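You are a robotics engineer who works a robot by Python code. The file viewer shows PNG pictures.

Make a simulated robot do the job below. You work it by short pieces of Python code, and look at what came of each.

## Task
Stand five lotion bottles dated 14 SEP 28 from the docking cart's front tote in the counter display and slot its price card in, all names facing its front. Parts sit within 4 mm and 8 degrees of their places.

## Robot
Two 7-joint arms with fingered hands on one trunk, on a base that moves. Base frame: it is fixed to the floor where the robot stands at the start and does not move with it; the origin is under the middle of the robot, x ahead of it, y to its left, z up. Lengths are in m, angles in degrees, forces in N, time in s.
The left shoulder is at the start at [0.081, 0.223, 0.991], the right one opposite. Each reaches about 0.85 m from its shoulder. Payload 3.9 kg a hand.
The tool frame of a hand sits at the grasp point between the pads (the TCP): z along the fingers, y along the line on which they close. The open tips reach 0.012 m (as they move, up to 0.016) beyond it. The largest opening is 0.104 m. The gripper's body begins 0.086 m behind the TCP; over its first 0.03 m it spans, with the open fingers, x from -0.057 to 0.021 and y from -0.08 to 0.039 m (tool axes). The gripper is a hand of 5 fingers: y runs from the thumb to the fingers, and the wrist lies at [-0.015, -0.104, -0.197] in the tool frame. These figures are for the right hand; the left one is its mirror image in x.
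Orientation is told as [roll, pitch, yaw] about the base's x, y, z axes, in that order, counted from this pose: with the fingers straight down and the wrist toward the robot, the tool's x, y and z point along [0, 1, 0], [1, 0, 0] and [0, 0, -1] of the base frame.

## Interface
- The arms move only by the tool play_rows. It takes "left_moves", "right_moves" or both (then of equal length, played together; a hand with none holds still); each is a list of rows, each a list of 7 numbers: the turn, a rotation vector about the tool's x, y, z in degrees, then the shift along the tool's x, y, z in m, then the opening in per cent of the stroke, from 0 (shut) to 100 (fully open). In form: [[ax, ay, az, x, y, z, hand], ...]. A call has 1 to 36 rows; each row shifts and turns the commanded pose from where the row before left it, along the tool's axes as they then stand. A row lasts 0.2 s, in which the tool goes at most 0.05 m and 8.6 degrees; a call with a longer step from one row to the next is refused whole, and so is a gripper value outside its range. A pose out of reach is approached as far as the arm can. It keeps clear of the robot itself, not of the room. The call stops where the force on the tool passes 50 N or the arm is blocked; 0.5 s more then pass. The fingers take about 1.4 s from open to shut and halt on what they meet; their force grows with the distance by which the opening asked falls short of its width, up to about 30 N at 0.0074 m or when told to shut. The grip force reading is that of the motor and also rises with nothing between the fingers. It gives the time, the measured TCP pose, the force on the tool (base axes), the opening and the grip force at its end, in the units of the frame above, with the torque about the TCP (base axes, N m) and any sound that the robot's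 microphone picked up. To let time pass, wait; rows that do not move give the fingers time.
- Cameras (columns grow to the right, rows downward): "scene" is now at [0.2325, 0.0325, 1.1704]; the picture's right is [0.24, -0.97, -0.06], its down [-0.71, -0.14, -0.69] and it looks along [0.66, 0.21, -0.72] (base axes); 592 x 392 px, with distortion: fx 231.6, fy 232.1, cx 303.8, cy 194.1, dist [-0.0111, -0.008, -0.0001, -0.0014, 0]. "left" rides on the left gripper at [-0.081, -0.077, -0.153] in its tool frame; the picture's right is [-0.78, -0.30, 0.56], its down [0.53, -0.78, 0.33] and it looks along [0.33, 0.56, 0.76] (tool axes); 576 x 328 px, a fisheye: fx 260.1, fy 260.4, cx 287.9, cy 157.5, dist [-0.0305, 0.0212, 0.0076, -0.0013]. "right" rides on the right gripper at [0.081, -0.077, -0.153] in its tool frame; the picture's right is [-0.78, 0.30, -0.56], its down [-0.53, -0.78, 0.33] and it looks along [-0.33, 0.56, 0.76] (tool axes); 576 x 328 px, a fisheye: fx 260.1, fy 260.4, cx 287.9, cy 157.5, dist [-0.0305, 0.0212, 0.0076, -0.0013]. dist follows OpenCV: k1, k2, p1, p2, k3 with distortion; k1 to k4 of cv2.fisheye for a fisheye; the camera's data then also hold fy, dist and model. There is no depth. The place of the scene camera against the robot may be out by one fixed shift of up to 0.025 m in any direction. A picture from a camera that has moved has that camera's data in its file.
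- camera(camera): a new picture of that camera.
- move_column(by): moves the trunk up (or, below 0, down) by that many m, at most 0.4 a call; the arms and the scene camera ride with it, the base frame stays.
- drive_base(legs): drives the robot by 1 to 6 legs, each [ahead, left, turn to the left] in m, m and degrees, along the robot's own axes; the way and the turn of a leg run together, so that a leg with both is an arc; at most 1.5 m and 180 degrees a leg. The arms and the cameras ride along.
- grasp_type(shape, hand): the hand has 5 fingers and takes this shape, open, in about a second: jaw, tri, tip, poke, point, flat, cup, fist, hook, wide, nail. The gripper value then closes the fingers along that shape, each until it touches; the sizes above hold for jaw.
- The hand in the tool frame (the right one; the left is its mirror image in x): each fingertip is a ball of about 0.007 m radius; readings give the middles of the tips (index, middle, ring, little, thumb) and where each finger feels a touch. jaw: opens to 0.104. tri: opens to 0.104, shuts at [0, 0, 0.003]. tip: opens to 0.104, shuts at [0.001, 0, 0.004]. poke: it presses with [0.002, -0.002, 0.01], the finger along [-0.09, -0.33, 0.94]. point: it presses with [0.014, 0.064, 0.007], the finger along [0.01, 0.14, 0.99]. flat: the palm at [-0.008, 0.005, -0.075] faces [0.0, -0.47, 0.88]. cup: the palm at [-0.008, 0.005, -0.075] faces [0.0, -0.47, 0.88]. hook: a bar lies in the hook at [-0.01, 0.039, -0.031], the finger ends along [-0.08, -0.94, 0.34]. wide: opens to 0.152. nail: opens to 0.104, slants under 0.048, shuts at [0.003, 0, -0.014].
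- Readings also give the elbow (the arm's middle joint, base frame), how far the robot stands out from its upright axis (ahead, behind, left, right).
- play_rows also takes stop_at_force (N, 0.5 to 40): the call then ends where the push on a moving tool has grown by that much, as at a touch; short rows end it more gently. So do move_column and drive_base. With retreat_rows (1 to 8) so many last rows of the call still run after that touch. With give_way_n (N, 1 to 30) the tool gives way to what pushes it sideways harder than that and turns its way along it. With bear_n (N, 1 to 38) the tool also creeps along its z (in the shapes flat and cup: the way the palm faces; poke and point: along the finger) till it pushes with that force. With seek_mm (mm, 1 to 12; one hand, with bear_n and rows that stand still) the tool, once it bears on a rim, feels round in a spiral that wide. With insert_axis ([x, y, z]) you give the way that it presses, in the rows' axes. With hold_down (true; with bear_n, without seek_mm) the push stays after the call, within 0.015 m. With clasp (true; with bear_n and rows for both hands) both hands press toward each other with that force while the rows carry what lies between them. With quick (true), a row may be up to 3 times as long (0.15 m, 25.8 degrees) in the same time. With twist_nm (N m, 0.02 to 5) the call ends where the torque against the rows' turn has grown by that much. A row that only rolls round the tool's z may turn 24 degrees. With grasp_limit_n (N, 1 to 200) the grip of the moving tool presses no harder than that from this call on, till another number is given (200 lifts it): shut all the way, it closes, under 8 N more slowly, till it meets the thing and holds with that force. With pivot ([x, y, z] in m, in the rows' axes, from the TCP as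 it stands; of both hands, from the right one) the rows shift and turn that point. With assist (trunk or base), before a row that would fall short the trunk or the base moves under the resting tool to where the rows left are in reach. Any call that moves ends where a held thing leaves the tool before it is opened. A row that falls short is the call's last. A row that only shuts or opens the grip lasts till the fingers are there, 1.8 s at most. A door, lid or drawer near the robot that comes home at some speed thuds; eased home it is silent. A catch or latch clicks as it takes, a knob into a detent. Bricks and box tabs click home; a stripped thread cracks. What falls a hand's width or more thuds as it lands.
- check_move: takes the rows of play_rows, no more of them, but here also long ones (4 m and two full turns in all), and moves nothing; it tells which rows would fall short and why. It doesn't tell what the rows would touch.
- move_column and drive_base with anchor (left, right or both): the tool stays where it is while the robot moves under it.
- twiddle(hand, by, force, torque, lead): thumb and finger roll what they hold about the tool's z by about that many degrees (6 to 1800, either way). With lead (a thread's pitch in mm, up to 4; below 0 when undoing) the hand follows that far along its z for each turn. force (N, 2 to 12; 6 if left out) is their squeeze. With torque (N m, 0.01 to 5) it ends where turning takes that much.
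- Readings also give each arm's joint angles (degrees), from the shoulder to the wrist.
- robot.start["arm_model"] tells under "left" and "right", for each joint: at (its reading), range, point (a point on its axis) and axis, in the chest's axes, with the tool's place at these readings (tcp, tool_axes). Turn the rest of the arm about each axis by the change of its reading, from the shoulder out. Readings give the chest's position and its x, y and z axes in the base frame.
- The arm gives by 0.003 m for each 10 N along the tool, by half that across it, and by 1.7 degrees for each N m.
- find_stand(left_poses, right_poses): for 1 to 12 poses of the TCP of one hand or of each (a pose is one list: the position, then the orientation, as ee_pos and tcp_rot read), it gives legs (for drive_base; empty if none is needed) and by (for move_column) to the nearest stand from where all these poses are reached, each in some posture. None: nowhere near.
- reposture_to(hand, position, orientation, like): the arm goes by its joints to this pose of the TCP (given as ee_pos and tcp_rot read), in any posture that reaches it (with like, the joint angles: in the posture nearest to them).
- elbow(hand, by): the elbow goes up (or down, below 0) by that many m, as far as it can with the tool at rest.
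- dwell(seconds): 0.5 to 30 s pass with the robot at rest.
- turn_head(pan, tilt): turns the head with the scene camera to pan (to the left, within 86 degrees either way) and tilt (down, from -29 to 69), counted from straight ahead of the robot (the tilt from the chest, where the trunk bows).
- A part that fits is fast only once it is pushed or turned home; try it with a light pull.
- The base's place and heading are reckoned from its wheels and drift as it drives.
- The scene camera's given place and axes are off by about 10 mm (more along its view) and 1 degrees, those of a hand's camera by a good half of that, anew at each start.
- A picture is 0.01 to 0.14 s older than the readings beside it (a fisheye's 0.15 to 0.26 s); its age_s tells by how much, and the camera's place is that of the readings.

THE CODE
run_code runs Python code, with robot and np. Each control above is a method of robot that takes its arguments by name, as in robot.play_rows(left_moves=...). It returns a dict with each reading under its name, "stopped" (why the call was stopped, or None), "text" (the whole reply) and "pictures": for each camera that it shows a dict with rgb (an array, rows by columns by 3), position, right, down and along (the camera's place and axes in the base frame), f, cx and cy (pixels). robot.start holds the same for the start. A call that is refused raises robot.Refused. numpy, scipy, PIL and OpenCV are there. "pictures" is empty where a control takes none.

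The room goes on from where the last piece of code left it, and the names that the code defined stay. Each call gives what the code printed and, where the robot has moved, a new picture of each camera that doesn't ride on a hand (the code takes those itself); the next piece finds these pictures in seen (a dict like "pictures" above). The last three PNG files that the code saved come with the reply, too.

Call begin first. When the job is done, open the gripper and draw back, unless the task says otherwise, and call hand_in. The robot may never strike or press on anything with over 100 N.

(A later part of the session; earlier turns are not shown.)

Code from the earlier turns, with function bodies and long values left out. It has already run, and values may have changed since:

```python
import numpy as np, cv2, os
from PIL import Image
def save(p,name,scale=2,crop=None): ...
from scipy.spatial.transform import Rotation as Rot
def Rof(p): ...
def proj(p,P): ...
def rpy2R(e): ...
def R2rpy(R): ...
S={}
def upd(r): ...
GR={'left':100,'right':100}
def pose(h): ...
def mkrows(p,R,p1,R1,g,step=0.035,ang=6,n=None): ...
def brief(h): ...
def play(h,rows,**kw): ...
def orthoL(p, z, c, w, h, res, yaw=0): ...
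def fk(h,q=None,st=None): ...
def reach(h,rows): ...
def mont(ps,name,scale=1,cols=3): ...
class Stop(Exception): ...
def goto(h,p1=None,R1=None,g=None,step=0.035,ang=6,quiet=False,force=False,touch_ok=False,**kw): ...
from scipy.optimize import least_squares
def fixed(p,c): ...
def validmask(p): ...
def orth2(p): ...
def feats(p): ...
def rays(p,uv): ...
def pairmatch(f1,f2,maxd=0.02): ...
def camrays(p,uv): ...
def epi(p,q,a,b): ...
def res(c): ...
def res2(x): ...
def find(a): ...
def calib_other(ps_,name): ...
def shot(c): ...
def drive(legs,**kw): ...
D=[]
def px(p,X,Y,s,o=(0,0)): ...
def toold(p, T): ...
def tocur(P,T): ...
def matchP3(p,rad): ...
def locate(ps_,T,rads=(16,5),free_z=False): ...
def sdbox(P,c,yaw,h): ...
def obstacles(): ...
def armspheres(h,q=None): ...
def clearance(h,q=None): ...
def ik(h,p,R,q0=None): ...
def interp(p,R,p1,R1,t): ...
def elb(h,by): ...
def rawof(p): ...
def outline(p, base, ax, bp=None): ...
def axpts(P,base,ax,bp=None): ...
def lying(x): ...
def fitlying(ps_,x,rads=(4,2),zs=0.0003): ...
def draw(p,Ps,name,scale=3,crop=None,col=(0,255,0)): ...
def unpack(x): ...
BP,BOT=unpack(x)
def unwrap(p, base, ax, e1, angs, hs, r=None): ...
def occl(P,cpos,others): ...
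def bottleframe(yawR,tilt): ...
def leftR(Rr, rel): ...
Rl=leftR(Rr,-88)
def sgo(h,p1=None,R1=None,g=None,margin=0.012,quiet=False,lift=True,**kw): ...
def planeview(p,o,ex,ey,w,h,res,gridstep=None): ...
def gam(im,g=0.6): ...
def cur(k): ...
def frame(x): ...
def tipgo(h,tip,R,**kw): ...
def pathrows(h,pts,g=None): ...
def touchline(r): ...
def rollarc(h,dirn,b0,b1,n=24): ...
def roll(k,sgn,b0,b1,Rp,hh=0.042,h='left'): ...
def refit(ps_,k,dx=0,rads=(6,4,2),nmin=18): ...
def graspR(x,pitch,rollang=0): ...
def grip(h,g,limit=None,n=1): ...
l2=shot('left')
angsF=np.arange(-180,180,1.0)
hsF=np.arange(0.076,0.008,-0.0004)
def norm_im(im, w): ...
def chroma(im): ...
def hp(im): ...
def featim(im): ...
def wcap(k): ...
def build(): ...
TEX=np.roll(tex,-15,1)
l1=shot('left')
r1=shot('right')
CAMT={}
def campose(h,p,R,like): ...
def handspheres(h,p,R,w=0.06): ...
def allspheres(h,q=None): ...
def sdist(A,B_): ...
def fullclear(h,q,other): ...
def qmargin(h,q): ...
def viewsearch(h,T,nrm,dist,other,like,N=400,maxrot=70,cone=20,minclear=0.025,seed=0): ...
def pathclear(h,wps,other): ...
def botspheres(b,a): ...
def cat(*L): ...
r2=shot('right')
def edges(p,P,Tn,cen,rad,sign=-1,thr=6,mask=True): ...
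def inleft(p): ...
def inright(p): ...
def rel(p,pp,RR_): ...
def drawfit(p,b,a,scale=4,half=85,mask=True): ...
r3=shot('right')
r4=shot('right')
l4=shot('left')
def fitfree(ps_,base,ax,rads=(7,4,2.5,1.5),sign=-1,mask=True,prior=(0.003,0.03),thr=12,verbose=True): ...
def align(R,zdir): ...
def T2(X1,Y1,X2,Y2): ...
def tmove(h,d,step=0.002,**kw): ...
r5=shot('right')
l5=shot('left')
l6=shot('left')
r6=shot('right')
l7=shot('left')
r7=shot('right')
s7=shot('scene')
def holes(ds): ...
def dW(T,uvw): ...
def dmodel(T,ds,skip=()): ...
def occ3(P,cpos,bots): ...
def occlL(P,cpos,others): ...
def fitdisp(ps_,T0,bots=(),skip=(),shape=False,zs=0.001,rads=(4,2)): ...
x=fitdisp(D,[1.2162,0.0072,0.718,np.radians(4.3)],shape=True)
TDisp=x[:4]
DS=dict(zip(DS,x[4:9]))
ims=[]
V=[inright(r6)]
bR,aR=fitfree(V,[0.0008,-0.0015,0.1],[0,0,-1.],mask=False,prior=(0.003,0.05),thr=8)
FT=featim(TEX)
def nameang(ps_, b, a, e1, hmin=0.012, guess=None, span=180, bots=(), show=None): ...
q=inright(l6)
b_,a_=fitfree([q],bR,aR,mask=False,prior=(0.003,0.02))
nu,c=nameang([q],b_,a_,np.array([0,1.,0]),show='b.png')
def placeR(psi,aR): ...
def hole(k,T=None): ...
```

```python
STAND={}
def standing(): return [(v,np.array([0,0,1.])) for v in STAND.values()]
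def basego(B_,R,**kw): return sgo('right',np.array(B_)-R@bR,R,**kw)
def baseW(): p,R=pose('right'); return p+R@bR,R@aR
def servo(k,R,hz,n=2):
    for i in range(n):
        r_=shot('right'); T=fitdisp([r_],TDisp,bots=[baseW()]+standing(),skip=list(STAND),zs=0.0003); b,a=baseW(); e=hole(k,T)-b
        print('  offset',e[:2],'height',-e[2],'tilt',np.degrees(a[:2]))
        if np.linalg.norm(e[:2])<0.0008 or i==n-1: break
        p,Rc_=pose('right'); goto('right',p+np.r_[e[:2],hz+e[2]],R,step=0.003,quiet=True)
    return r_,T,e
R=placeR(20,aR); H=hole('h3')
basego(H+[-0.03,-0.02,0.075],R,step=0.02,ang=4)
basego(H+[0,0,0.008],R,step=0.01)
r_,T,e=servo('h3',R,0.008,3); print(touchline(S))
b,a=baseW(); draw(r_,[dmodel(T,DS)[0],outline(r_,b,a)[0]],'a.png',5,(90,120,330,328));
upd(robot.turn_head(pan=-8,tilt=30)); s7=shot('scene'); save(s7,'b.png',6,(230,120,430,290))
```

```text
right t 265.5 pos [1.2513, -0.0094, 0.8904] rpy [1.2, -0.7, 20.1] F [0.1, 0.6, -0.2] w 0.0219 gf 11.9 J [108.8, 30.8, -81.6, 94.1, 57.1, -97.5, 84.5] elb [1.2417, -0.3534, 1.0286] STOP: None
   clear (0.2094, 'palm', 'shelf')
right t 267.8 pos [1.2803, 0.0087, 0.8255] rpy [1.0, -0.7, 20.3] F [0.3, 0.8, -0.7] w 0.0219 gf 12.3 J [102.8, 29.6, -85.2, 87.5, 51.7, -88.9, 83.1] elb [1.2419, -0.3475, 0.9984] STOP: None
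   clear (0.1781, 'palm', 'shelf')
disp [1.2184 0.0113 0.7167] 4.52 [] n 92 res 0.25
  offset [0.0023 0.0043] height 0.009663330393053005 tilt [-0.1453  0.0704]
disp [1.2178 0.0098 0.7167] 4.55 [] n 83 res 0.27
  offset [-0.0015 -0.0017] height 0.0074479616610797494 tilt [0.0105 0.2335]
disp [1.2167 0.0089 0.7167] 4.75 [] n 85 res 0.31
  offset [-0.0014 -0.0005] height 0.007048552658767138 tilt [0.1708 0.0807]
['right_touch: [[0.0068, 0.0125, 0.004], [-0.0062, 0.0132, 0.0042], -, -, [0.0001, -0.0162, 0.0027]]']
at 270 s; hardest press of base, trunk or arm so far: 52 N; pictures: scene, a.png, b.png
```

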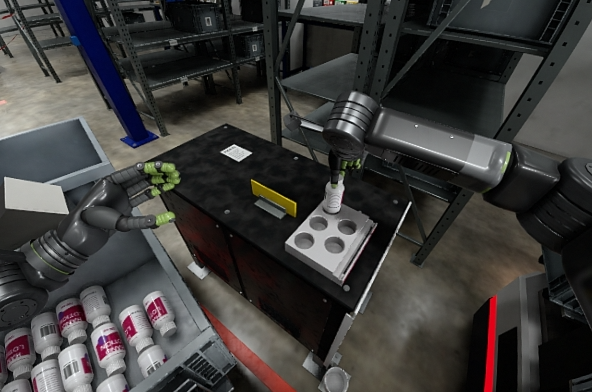

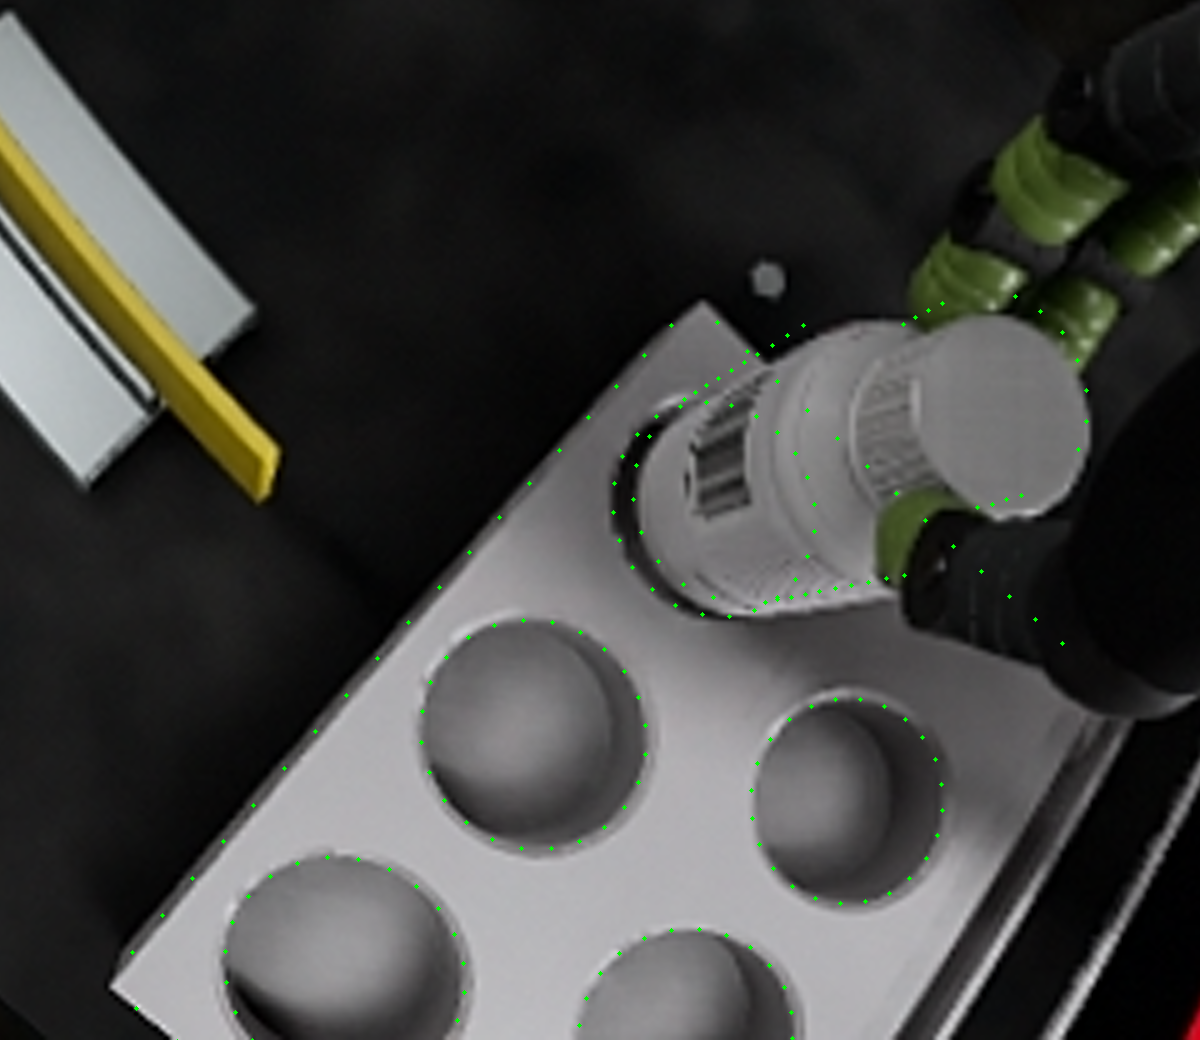

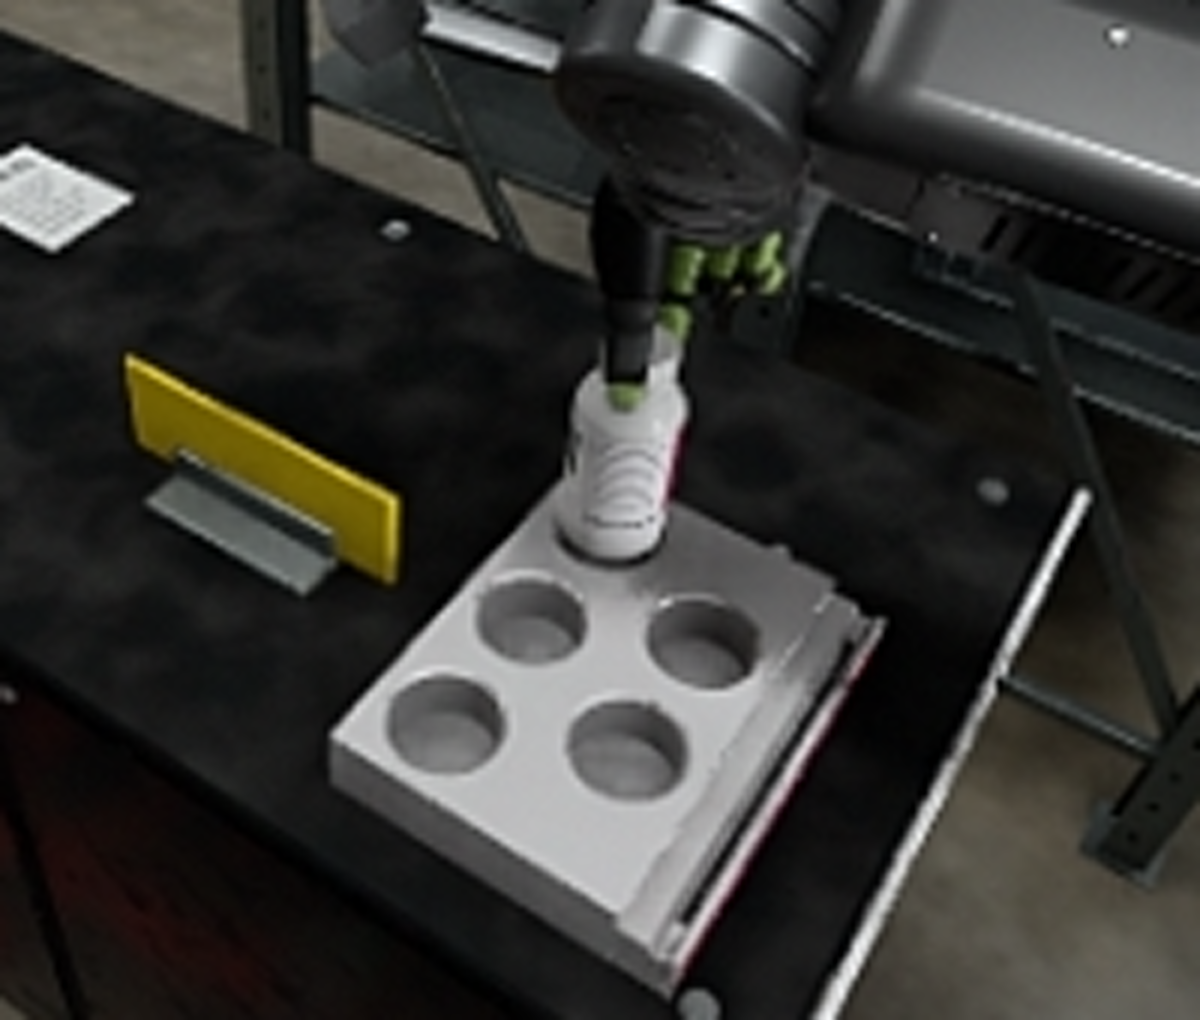

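```python
def meas_in_hand(r_):
    global bR,aR
    q=inright(r_); q['minb']=40
    bR,aR=fitfree([q],bR,aR,mask=False,prior=(0.003,0.04),thr=8,rads=(4,2.5,1.5))
    # slide along the viewing ray so that the cap keeps its known depth in the fingers
    c=q['position']; top=bR+aR*BP['L']; k=(CAPZ-c[2])/(top[2]-c[2]); mid=bR+aR*0.06; bR=bR+(mid-c)*(k-1)
    print('  in hand base',bR,'cap',bR+aR*0.0975,'tilt',np.degrees(aR[:2]))
CAPZ=-0.0075
def wmove(h,d,step=0.002,R1=None,**kw):
    p,R=pose(h); return goto(h,p+np.array(d),R if R1 is None else R1,step=step,force=True,**kw)
def servo(k,psi,hz,n=3):
    for i in range(n):
        r_=shot('right'); meas_in_hand(r_); T=fitdisp([r_],TDisp,bots=[baseW()]+standing(),skip=list(STAND),zs=0.0003); b,a=baseW(); e=hole(k,T)-b
        print('  offset',e[:2],'height',round(-e[2],4),'tilt',np.degrees(a[:2]))
        if (np.linalg.norm(e[:2])<0.0008 and np.linalg.norm(a[:2])<0.015) or i==n-1: break
        R=placeR(psi,aR); goto('right',hole(k,T)+[0,0,hz]-R@bR,R,step=0.003,quiet=True)
    b,a=baseW(); draw(r_,[dmodel(T,DS)[0],outline(r_,b,a)[0]],'a.png',5,(90,120,330,328))
    return r_,T,e
r_,T,e=servo('h3',20,0.007,4)
```

```text
fit shift [-0.0011 -0.0028 -0.0008] tilt [0.7534 0.2958] inl 28 of 29
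  in hand base [-0.0008 -0.001   0.0993] cap [ 0.002  -0.0011  0.0018] tilt [ 1.6088 -0.054 ]
disp [1.2174 0.0096 0.7168] 4.59 [] n 87 res 0.3
  offset [0.0003 0.0024] height 0.0068 tilt [-0.5673  0.2271]
fit shift [-0.0006 -0.0002 -0.0015] tilt [0.513  0.1048] inl 25 of 26
  in hand base [-0.0024 -0.0003  0.0994] cap [ 0.001 -0.001  0.002] tilt [ 1.9931 -0.4093]
disp [1.2168 0.0102 0.7167] 4.52 [] n 83 res 0.28
  offset [-0.0009  0.001 ] height 0.0058 tilt [-0.7427  0.2515]
fit shift [ 0.0017  0.0012 -0.0013] tilt [0.1553 0.0823] inl 26 of 28
  in hand base [-0.0013  0.0016  0.0993] cap [0.0022 0.0006 0.0019] tilt [ 2.083  -0.5602]
disp [1.2175 0.0104 0.7168] 4.55 [] n 82 res 0.43
  offset [-0.0008 -0.0006] height 0.0079 tilt [-0.1523  0.2467]
fit shift [ 0.0006  0.0002 -0.0013] tilt [-0.1716  0.1635] inl 26 of 26
  in hand base [-0.001   0.0023  0.0994] cap [0.0021 0.0013 0.0019] tilt [ 1.8515 -0.6108]
disp [1.2185 0.0108 0.7167] 4.46 [] n 78 res 0.28
  offset [ 0.0008 -0.0002] height 0.0071 tilt [ 0.1693 -0.202 ]
at 272 s; hardest press of base, trunk or arm so far: 52 N; pictures: scene, a.png
```

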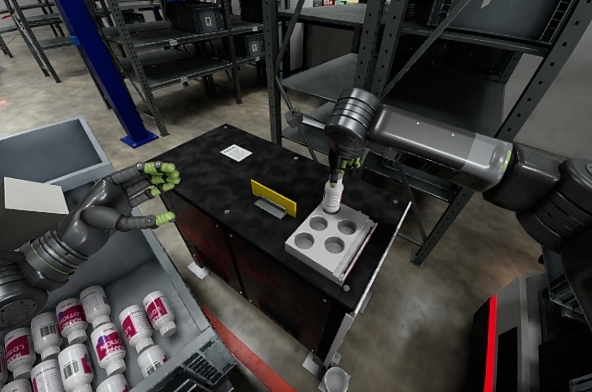

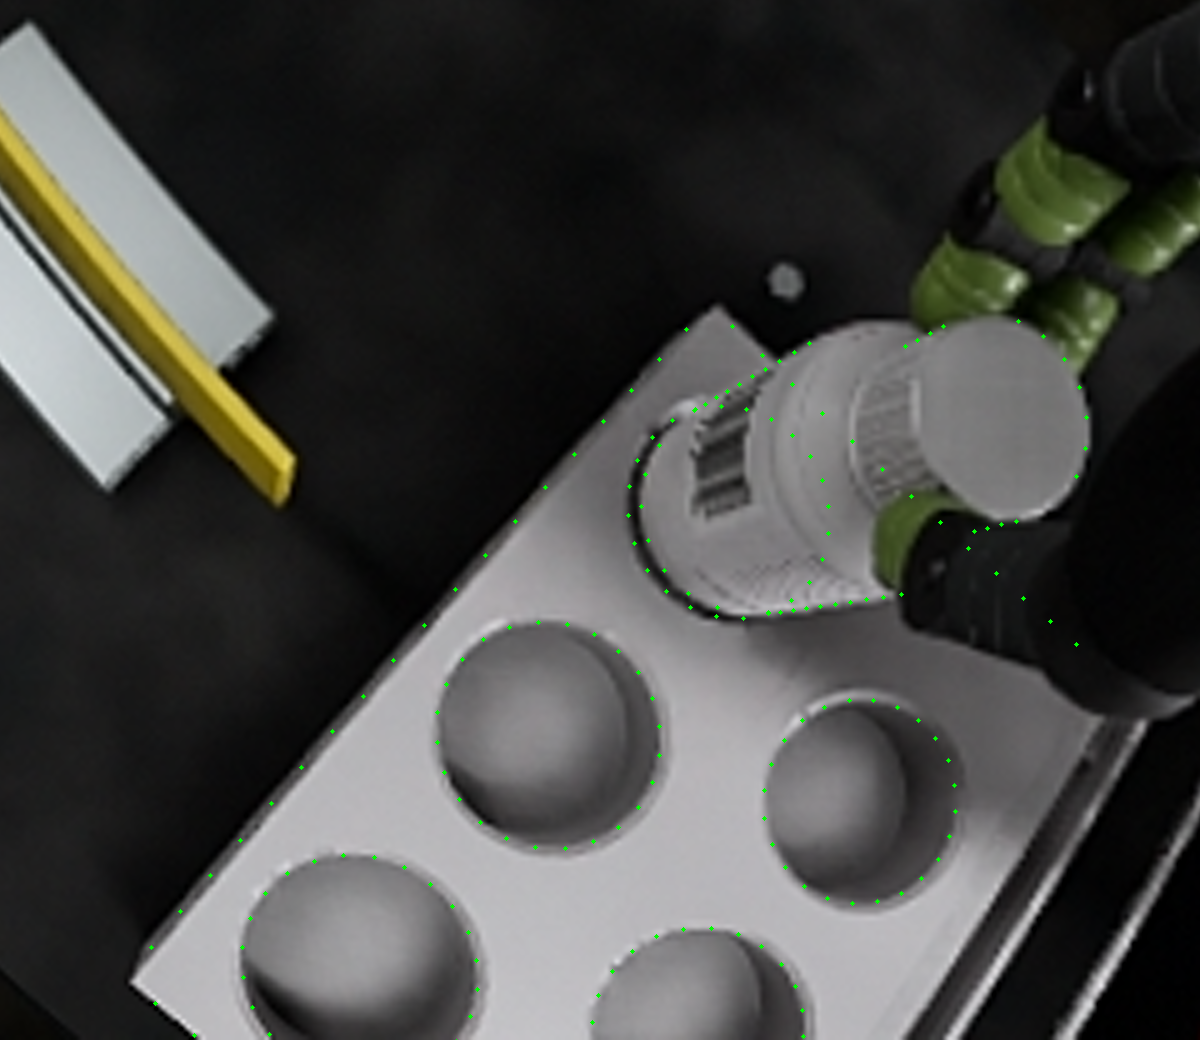

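```python
for h,L_ in(('right',D+[r1,r2,r3,r4,r5,r6,r7,r_]),('left',[l1,l2,l4,l5,l6,l7])):
    ps_=[];Rs=[]
    for p in L_:
        pp,RR_=np.array(p['S'][h+'_ee_pos']),rpy2R(p['S'][h+'_tcp_rot']); ps_.append(RR_.T@(p['position']-pp)); Rs.append(RR_.T@Rof(p))
    print(h,np.mean(ps_,0),np.std(ps_,0)); Rm=Rot.from_matrix(Rs).mean(); print(np.degrees((Rm.inv()*Rot.from_matrix(Rs)).as_rotvec().std(0)))
    CAMT[h]=(np.mean(ps_,0),Rm.as_matrix())
def intool(p):
    q=dict(p); q['position']=CAMT[p['cam']][0]; q['right'],q['down'],q['along']=CAMT[p['cam']][1].T; return q
z0=pose('right')[0][2]
r=wmove('right',[0.0004,0,-0.034],step=0.001,stop_at_force=3,touch_ok=True)
upd(robot.dwell(seconds=0.6)); brief('right'); print('sank',z0-pose('right')[0][2],S['right_mean force'],touchline(S))
r_=shot('right'); save(r_,'a.png',5,(90,120,330,328))
```

```text
right [ 0.0851 -0.0766 -0.1592] [0.0012 0.001  0.001 ]
[0.0623 0.0939 0.1195]
left [-0.0843 -0.0723 -0.1585] [0.0005 0.0006 0.0008]
[0.0646 0.0333 0.0861]
right t 276.0 pos [1.2826, 0.0131, 0.8114] rpy [2.1, 0.7, 20.2] F [0.2, 0.9, 1.7] w 0.0222 gf 15.3 J [101.0, 29.5, -84.3, 85.8, 51.7, -87.0, 82.7] elb [1.2403, -0.3437, 0.9909] STOP: stopped in row 15 (right hand): the force on the tool changed by as much as was asked; the commanded pose now lies on the row's line, as far along as the tool got
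right t 276.6 pos [1.2825, 0.0131, 0.8114] rpy [2.1, 0.7, 20.2] F [-0.3, 0.3, 1.8] w 0.0222 gf 15.4 J [101.0, 29.5, -84.4, 85.8, 51.7, -87.0, 82.7] elb [1.2403, -0.3437, 0.9909] STOP: None
sank 0.011800000000000033 [-0.03, 0.6, 1.52] ['right_touch: [[0.0062, 0.0119, 0.0041], [-0.0068, 0.013, 0.0045], -, -, [0.0, -0.0158, 0.0026]]']
at 277 s; hardest press of base, trunk or arm so far: 52 N; pictures: scene, a.png
```

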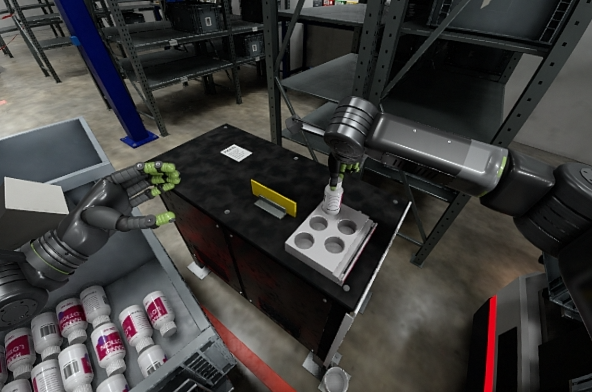

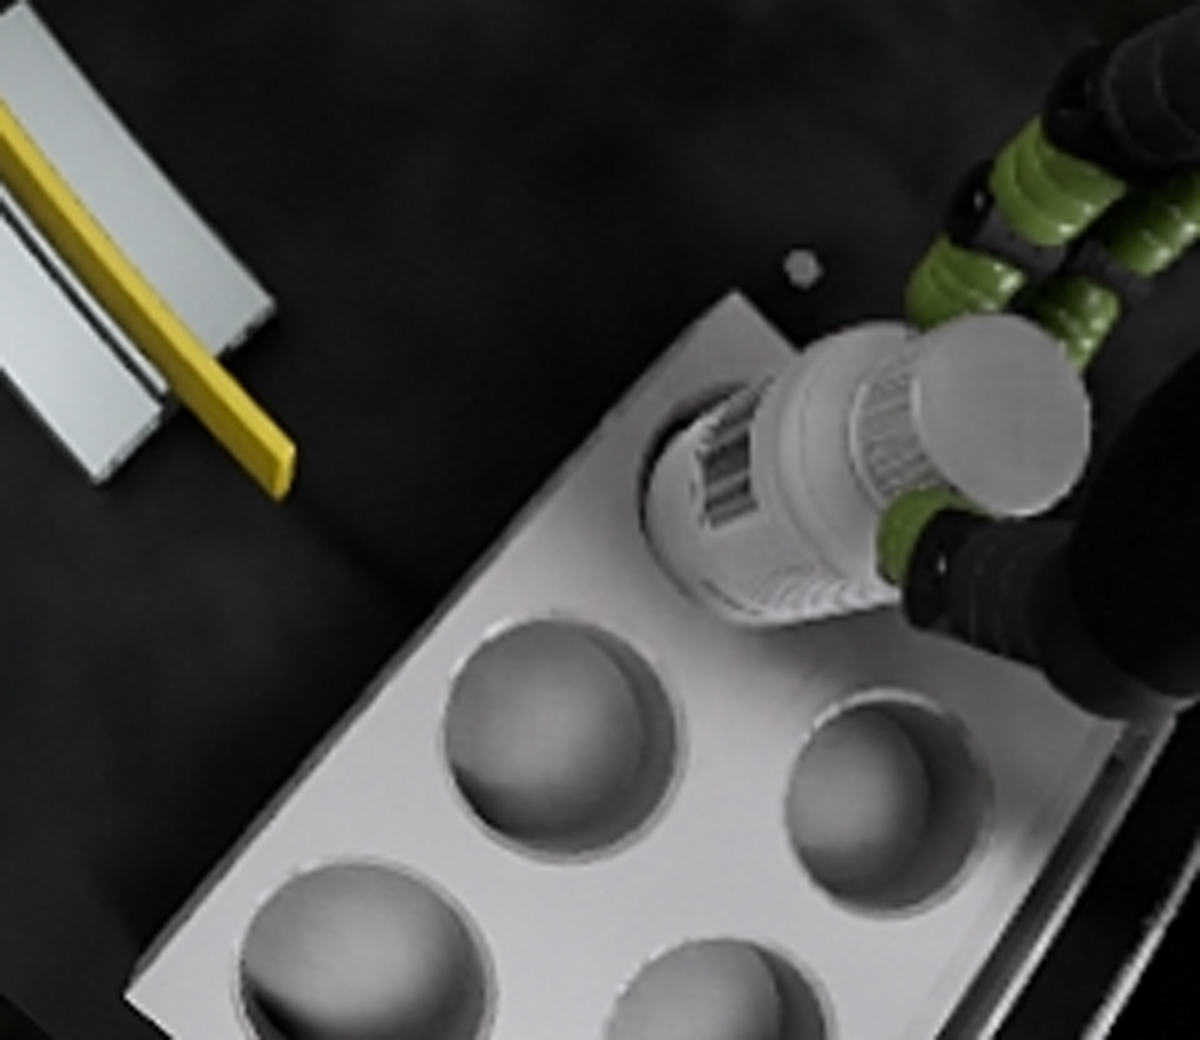

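```python
BP['R']=0.0229
def selfpose(p):
    # tool pose implied by the picture's own camera pose
    R=Rof(p)@CAMT[p['cam']][1].T; return p['position']-R@CAMT[p['cam']][0],R
def meas_in_hand(r_,rads=(4,2.5,1.5)):
    global bR,aR
    q=intool(r_); q['minb']=40
    bR,aR=fitfree([q],bR,aR,mask=False,prior=(0.003,0.04),thr=8,rads=rads)
    c=q['position']; top=bR+aR*BP['L']; k=(CAPZ-c[2])/(top[2]-c[2]); mid=bR+aR*0.06; bR=bR+(mid-c)*(k-1)
    print('  in hand base',bR,'cap',bR+aR*0.0975,'tilt',np.degrees(aR[:2]))
def look(k,name='a.png'):
    r_=shot('right'); meas_in_hand(r_); p,R=selfpose(r_); b,a=p+R@bR,R@aR
    T=fitdisp([r_],TDisp,bots=[(b,a)]+standing(),skip=list(STAND),zs=0.0003); e=hole(k,T)-b
    print('  offset',e[:2],'height',round(-e[2],4),'tilt',np.degrees(a[:2]))
    if name: draw(r_,[dmodel(T,DS)[0],outline(r_,b,a)[0]],name,8,(190,160,320,270))
    return e,a
e,a=look('h3','a.png')
wmove('right',[0,0,0.008],step=0.002)
e,a=look('h3','b.png')
```

```text
fit shift [ 0.0016 -0.0028 -0.0046] tilt [ 1.1947 -1.7984] inl 24 of 26
  in hand base [-0.0038  0.0007  0.1002] cap [0.0026 0.0013 0.0029] tilt [3.8028 0.3058]
disp [1.2181 0.011  0.7167] 4.68 [] n 80 res 0.4
  offset [0.0011 0.0029] height -0.0045 tilt [0.4529 1.8214]
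right t 277.8 pos [1.2842, 0.0129, 0.8186] rpy [2.1, 0.7, 20.2] F [-0.2, -0.1, -0.2] w 0.0225 gf 15.2 J [101.5, 29.5, -83.9, 85.8, 52.1, -87.6, 82.2] elb [1.2386, -0.3455, 0.9926] STOP: None
fit shift [ 0.0021 -0.0018 -0.0048] tilt [-0.0136  0.2612] inl 26 of 28
  in hand base [-0.0035  0.001   0.1   ] cap [0.0027 0.0011 0.0027] tilt [3.6552 0.0901]
disp [1.2191 0.0104 0.7168] 4.66 [] n 84 res 0.48
  offset [0.0012 0.003 ] height 0.0025 tilt [0.2091 1.7174]
at 278 s; hardest press of base, trunk or arm so far: 52 N; pictures: scene, a.png, b.png
```

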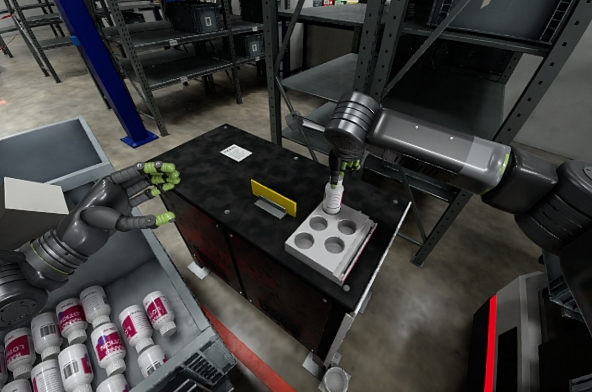

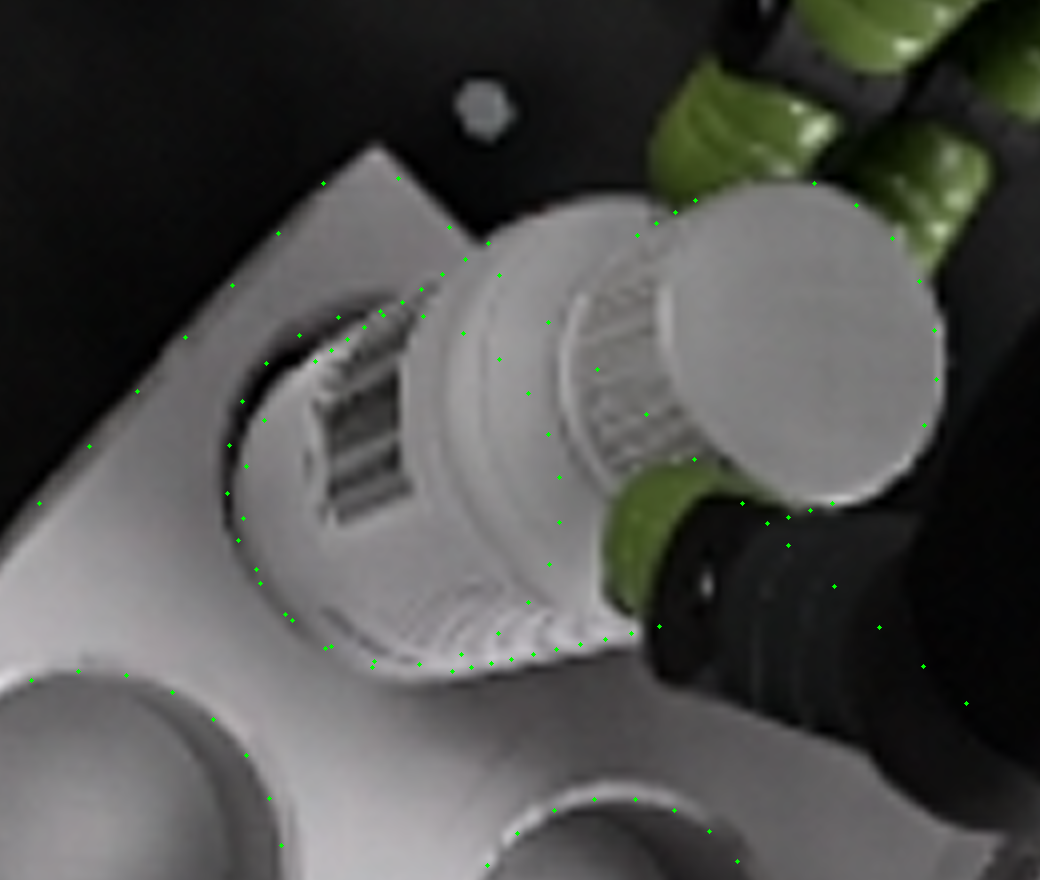

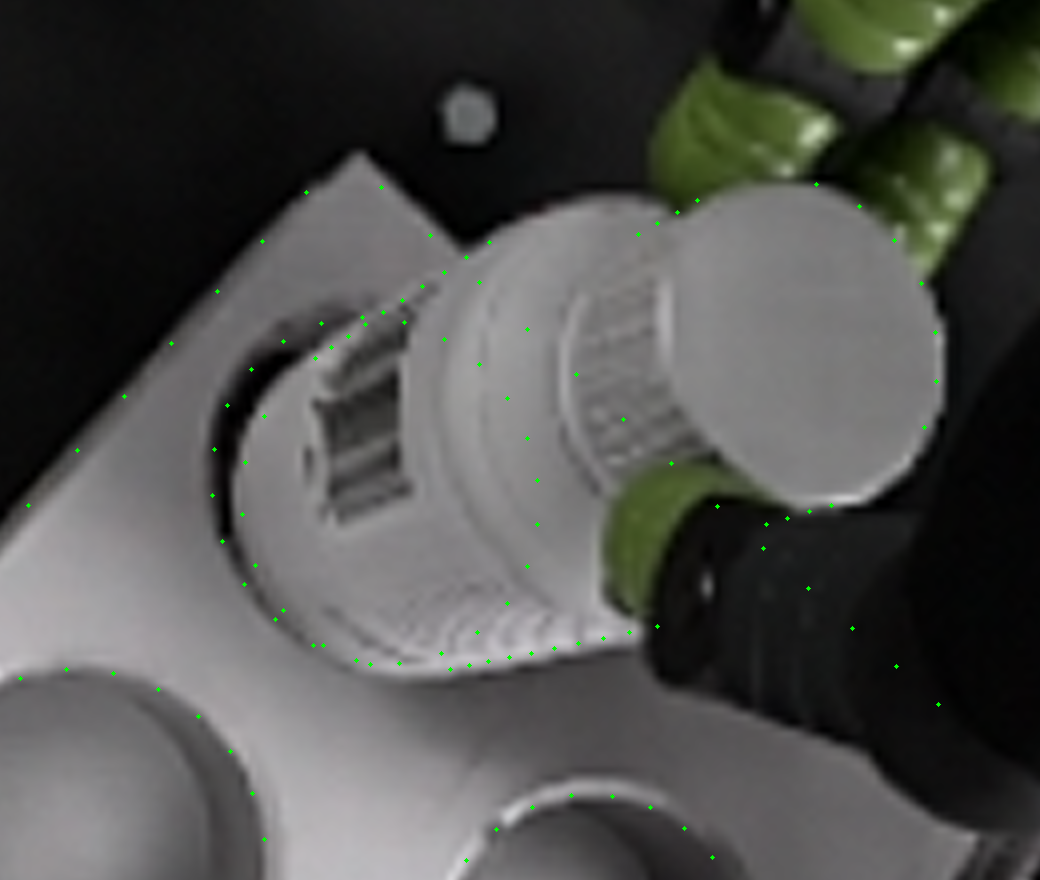

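```python
BP['R']=0.0233
def shiftbase(d,psi,**kw):
    p,R=pose('right'); b=p+R@bR; R1=placeR(psi,aR); return goto('right',b+np.array(d)-R1@bR,R1,step=0.002,force=True,quiet=True,**kw)
TDisp[2]=0.7142
e,a=look('h3',None)
shiftbase([e[0],e[1],e[2]+0.003],20)
e,a=look('h3','a.png')
```

```text
fit shift [ 0.001  -0.0009 -0.0029] tilt [-0.2016  0.1525] inl 26 of 28
  in hand base [-0.0033  0.001   0.0995] cap [0.0025 0.0011 0.0022] tilt [3.4042 0.0652]
disp [1.2191 0.0099 0.7146] 4.77 [] n 80 res 0.56
  offset [0.0013 0.0024] height 0.0052 tilt [0.2727 1.4728]
fit shift [ 0.0001 -0.0006 -0.0009] tilt [ 0.0022 -0.2569] inl 27 of 28
  in hand base [-0.0035  0.0004  0.099 ] cap [0.0025 0.0009 0.0017] tilt [3.5397 0.2833]
disp [1.2174 0.0099 0.7143] 4.6 [] n 76 res 0.37
  offset [ 0.0001 -0.0005] height 0.0035 tilt [ 0.0587 -0.1257]
at 279 s; hardest press of base, trunk or arm so far: 52 N; pictures: scene, a.png
```

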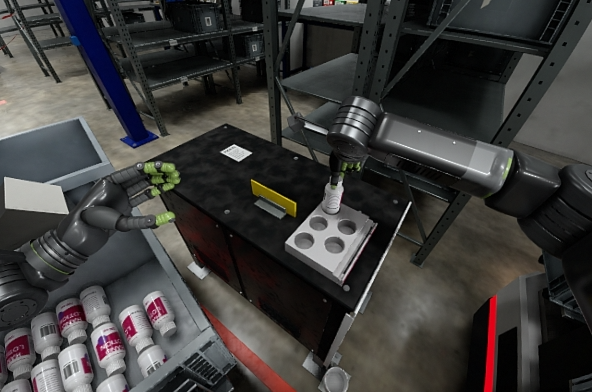

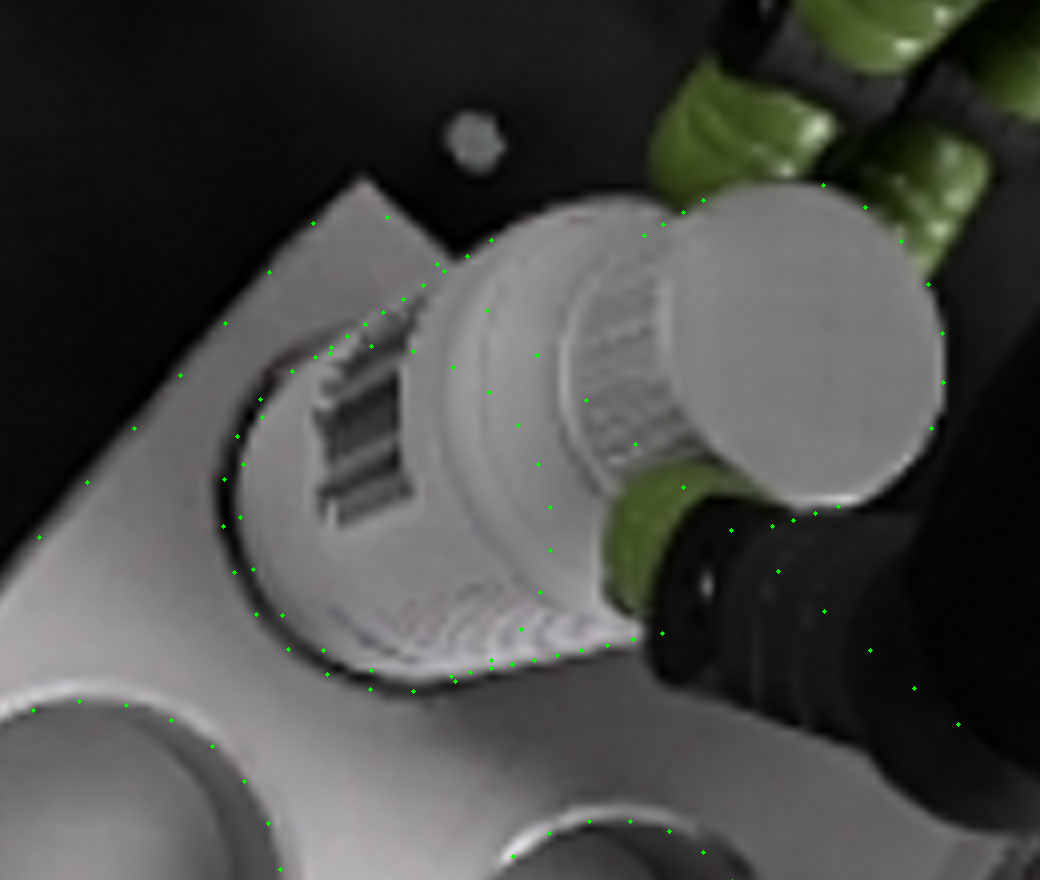

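```python
z0=pose('right')[0][2]
r=wmove('right',[0,0,-0.034],step=0.001,stop_at_force=3,touch_ok=True)
upd(robot.dwell(seconds=0.6)); brief('right'); print('sank',z0-pose('right')[0][2],S['right_mean force'],touchline(S))
r_=shot('right'); save(r_,'a.png',5,(90,120,330,328))
```

```text
right t 285.7 pos [1.2856, 0.0141, 0.7891] rpy [3.7, -0.3, 19.8] F [-0.6, 1.0, 1.7] w 0.0232 gf 15.3 J [97.9, 30.5, -84.4, 87.1, 48.3, -84.6, 85.0] elb [1.2397, -0.3505, 0.9738] STOP: stopped in row 32 (right hand): the force on the tool changed by as much as was asked; the commanded pose now lies on the row's line, as far along as the tool got
right t 286.3 pos [1.2856, 0.014, 0.7891] rpy [3.7, -0.4, 19.8] F [-0.1, -0.1, 1.5] w 0.0232 gf 14.8 J [97.9, 30.5, -84.4, 87.1, 48.3, -84.6, 85.0] elb [1.2397, -0.3505, 0.9738] STOP: None
sank 0.028699999999999948 [0.03, 0.9, 1.09] ['right_touch: [[0.0067, 0.0116, 0.0029], [-0.0056, 0.0127, 0.0038], -, -, [0.0006, -0.0164, 0.0023]]']
at 286 s; hardest press of base, trunk or arm so far: 52 N; pictures: scene, a.png
```

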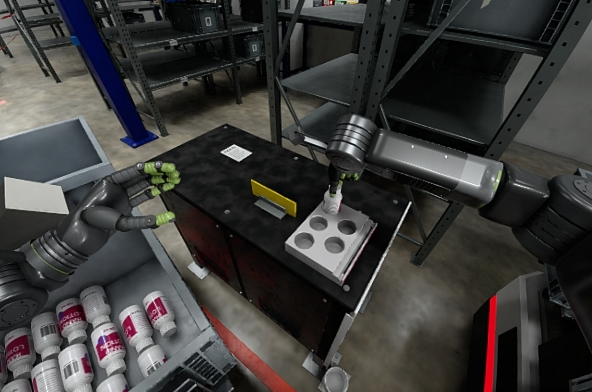

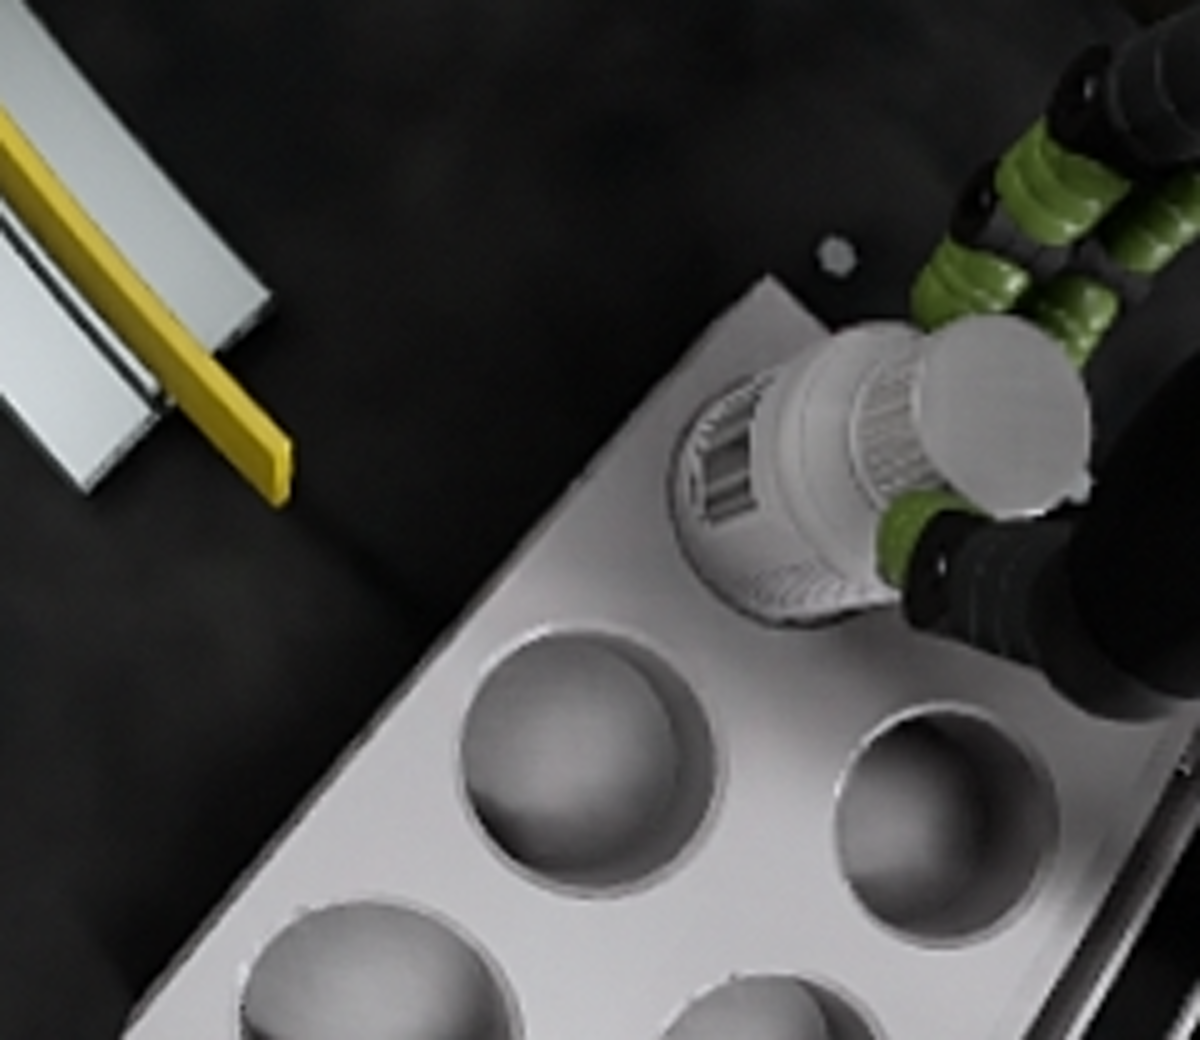

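```python
TDisp[2]=0.7167; CAPZ=-0.0095
CT=np.array([0.0008,-0.0016,0])
def spin(capxy,psi1,z=0.7925,**kw):
    p,R=pose('right'); psi0=R2rpy(R)[2]; n=max(1,int(np.ceil(abs(psi1-psi0)/4))); rows=[]
    for ps_ in np.linspace(psi0,psi1,n+1)[1:]:
        R1=rpy2R([0,0,ps_]); p1=np.r_[capxy,z]-R1@CT; rows+=mkrows(p,R,p1,R1,GR['right'],n=1); p,R=p1,R1
    ok,t=reach('right',rows)
    if not ok: raise RuntimeError(t)
    r=play('right',rows,**kw); brief('right'); print(touchline(r),clearance('right'))
    if r['stopped']: raise Stop(r['stopped'])
p,R=pose('right'); capxy=(p+R@CT)[:2]; CAPS={'h3':capxy}; print(capxy,hole('h3'))
grip('right',45,n=2)
STAND['h3']=hole('h3')-[0,0,0.024]
goto('right',np.r_[capxy,0.7925]-rpy2R([0,0,20])@CT,[0,0,20],step=0.002,ang=2,quiet=True)
spin(capxy,95,stop_at_force=4)
r_=shot('right'); save(r_,'a.png',4,(90,100,350,328))
grip('right',0,12,n=3)
```

```text
[1.2838 0.0142] [1.2815 0.0132 0.7167]
right t 288.1 pos [1.2841, 0.0132, 0.7888] rpy [3.7, -0.4, 19.8] F [-0.6, -0.2, -0.4] w 0.0465 gf 0.1 J [97.8, 30.4, -84.4, 87.2, 48.2, -84.6, 85.2] elb [1.2397, -0.3505, 0.9738] STOP: None
[]
right t 294.0 pos [1.2848, 0.0151, 0.7921] rpy [0.2, 0.1, 95.3] F [0.3, 0.8, 0.0] w 0.0465 gf 0.1 J [95.0, 36.7, -76.8, 74.2, 89.9, -59.7, -14.6] elb [1.2507, -0.3834, 0.9624] STOP: None
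[] (0.1497, 'wrist', 'shelf')
right t 295.9 pos [1.2849, 0.015, 0.7923] rpy [0.2, 0.1, 95.3] F [0.7, -0.2, -0.5] w 0.0221 gf 9.5 J [95.0, 36.7, -76.8, 74.2, 89.9, -59.7, -14.6] elb [1.2507, -0.3834, 0.9624] STOP: None
['right_touch: [[0.0075, 0.0133, 0.0041], [-0.0064, 0.0122, 0.0039], -, -, [0.0005, -0.0153, 0.0029]]']
at 296 s; hardest press of base, trunk or arm so far: 52 N; pictures: scene, a.png
```

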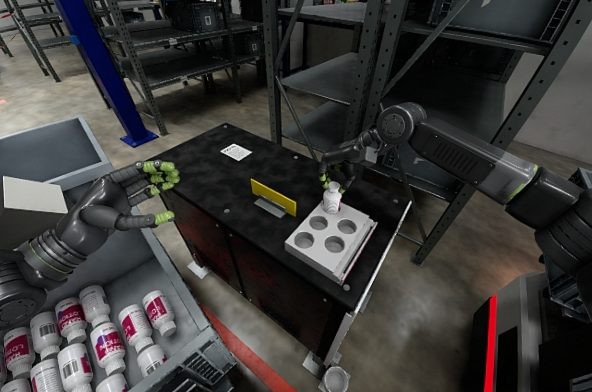

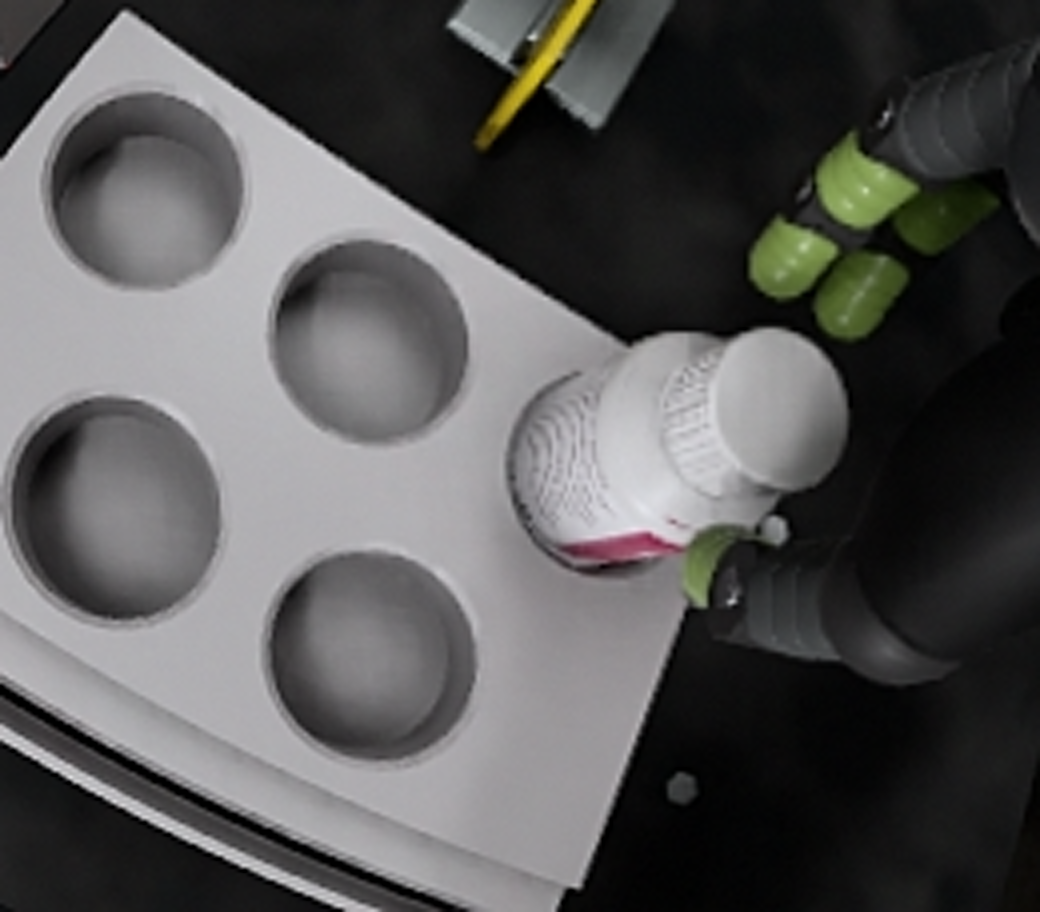

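```python
spin(capxy,23,stop_at_force=5)
grip('right',45,n=2)
wmove('right',[0,0,0.06],step=0.015,quiet=True)
def camgoal(C,e):
    R=rpy2R(e); return np.array(C)-R@CAMT['right'][0],R
pv,Rv=camgoal([1.25,-0.155,0.90],[0,-35,62]); print(pv)
print(pathclear('right',[(np.array([1.34,-0.04,0.88]),rpy2R([0,-15,45])),(pv,Rv)],allspheres('left')))
sgo('right',[1.34,-0.04,0.88],[0,-15,45],quiet=True); sgo('right',pv,Rv)
r_=shot('right'); save(r_,'a.png',3)
```

```text
right t 300.7 pos [1.2855, 0.0159, 0.7918] rpy [0.0, 0.0, 22.8] F [0.1, -0.9, -0.2] w 0.0223 gf 12.0 J [99.7, 29.0, -85.8, 85.1, 49.9, -85.1, 80.4] elb [1.2369, -0.3386, 0.9839] STOP: None
['right_touch: [[0.0066, 0.0126, 0.0043], [-0.0062, 0.0115, 0.0037], -, -, [-0.0004, -0.0167, 0.0027]]'] (0.1595, 'palm', 'bench')
right t 302.4 pos [1.286, 0.0146, 0.7934] rpy [0.0, 0.0, 22.8] F [0.4, -0.4, 0.4] w 0.047 gf 0.0 J [99.7, 29.1, -85.8, 85.1, 49.9, -85.1, 80.4] elb [1.2369, -0.3386, 0.9839] STOP: None
[]
[ 1.3975 -0.0589  0.8136]
0.031776966907566324
right t 307.9 pos [1.3966, -0.0579, 0.8151] rpy [-0.2, -34.7, 62.2] F [-0.1, 0.1, -0.3] w 0.0471 gf 0.1 J [84.5, 62.2, -80.1, 96.7, 26.6, -21.9, 57.7] elb [1.2439, -0.5347, 0.9514] STOP: None
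   clear (0.0784, 'palm', 'shelf')
at 308 s; hardest press of base, trunk or arm so far: 52 N; pictures: scene, a.png
```

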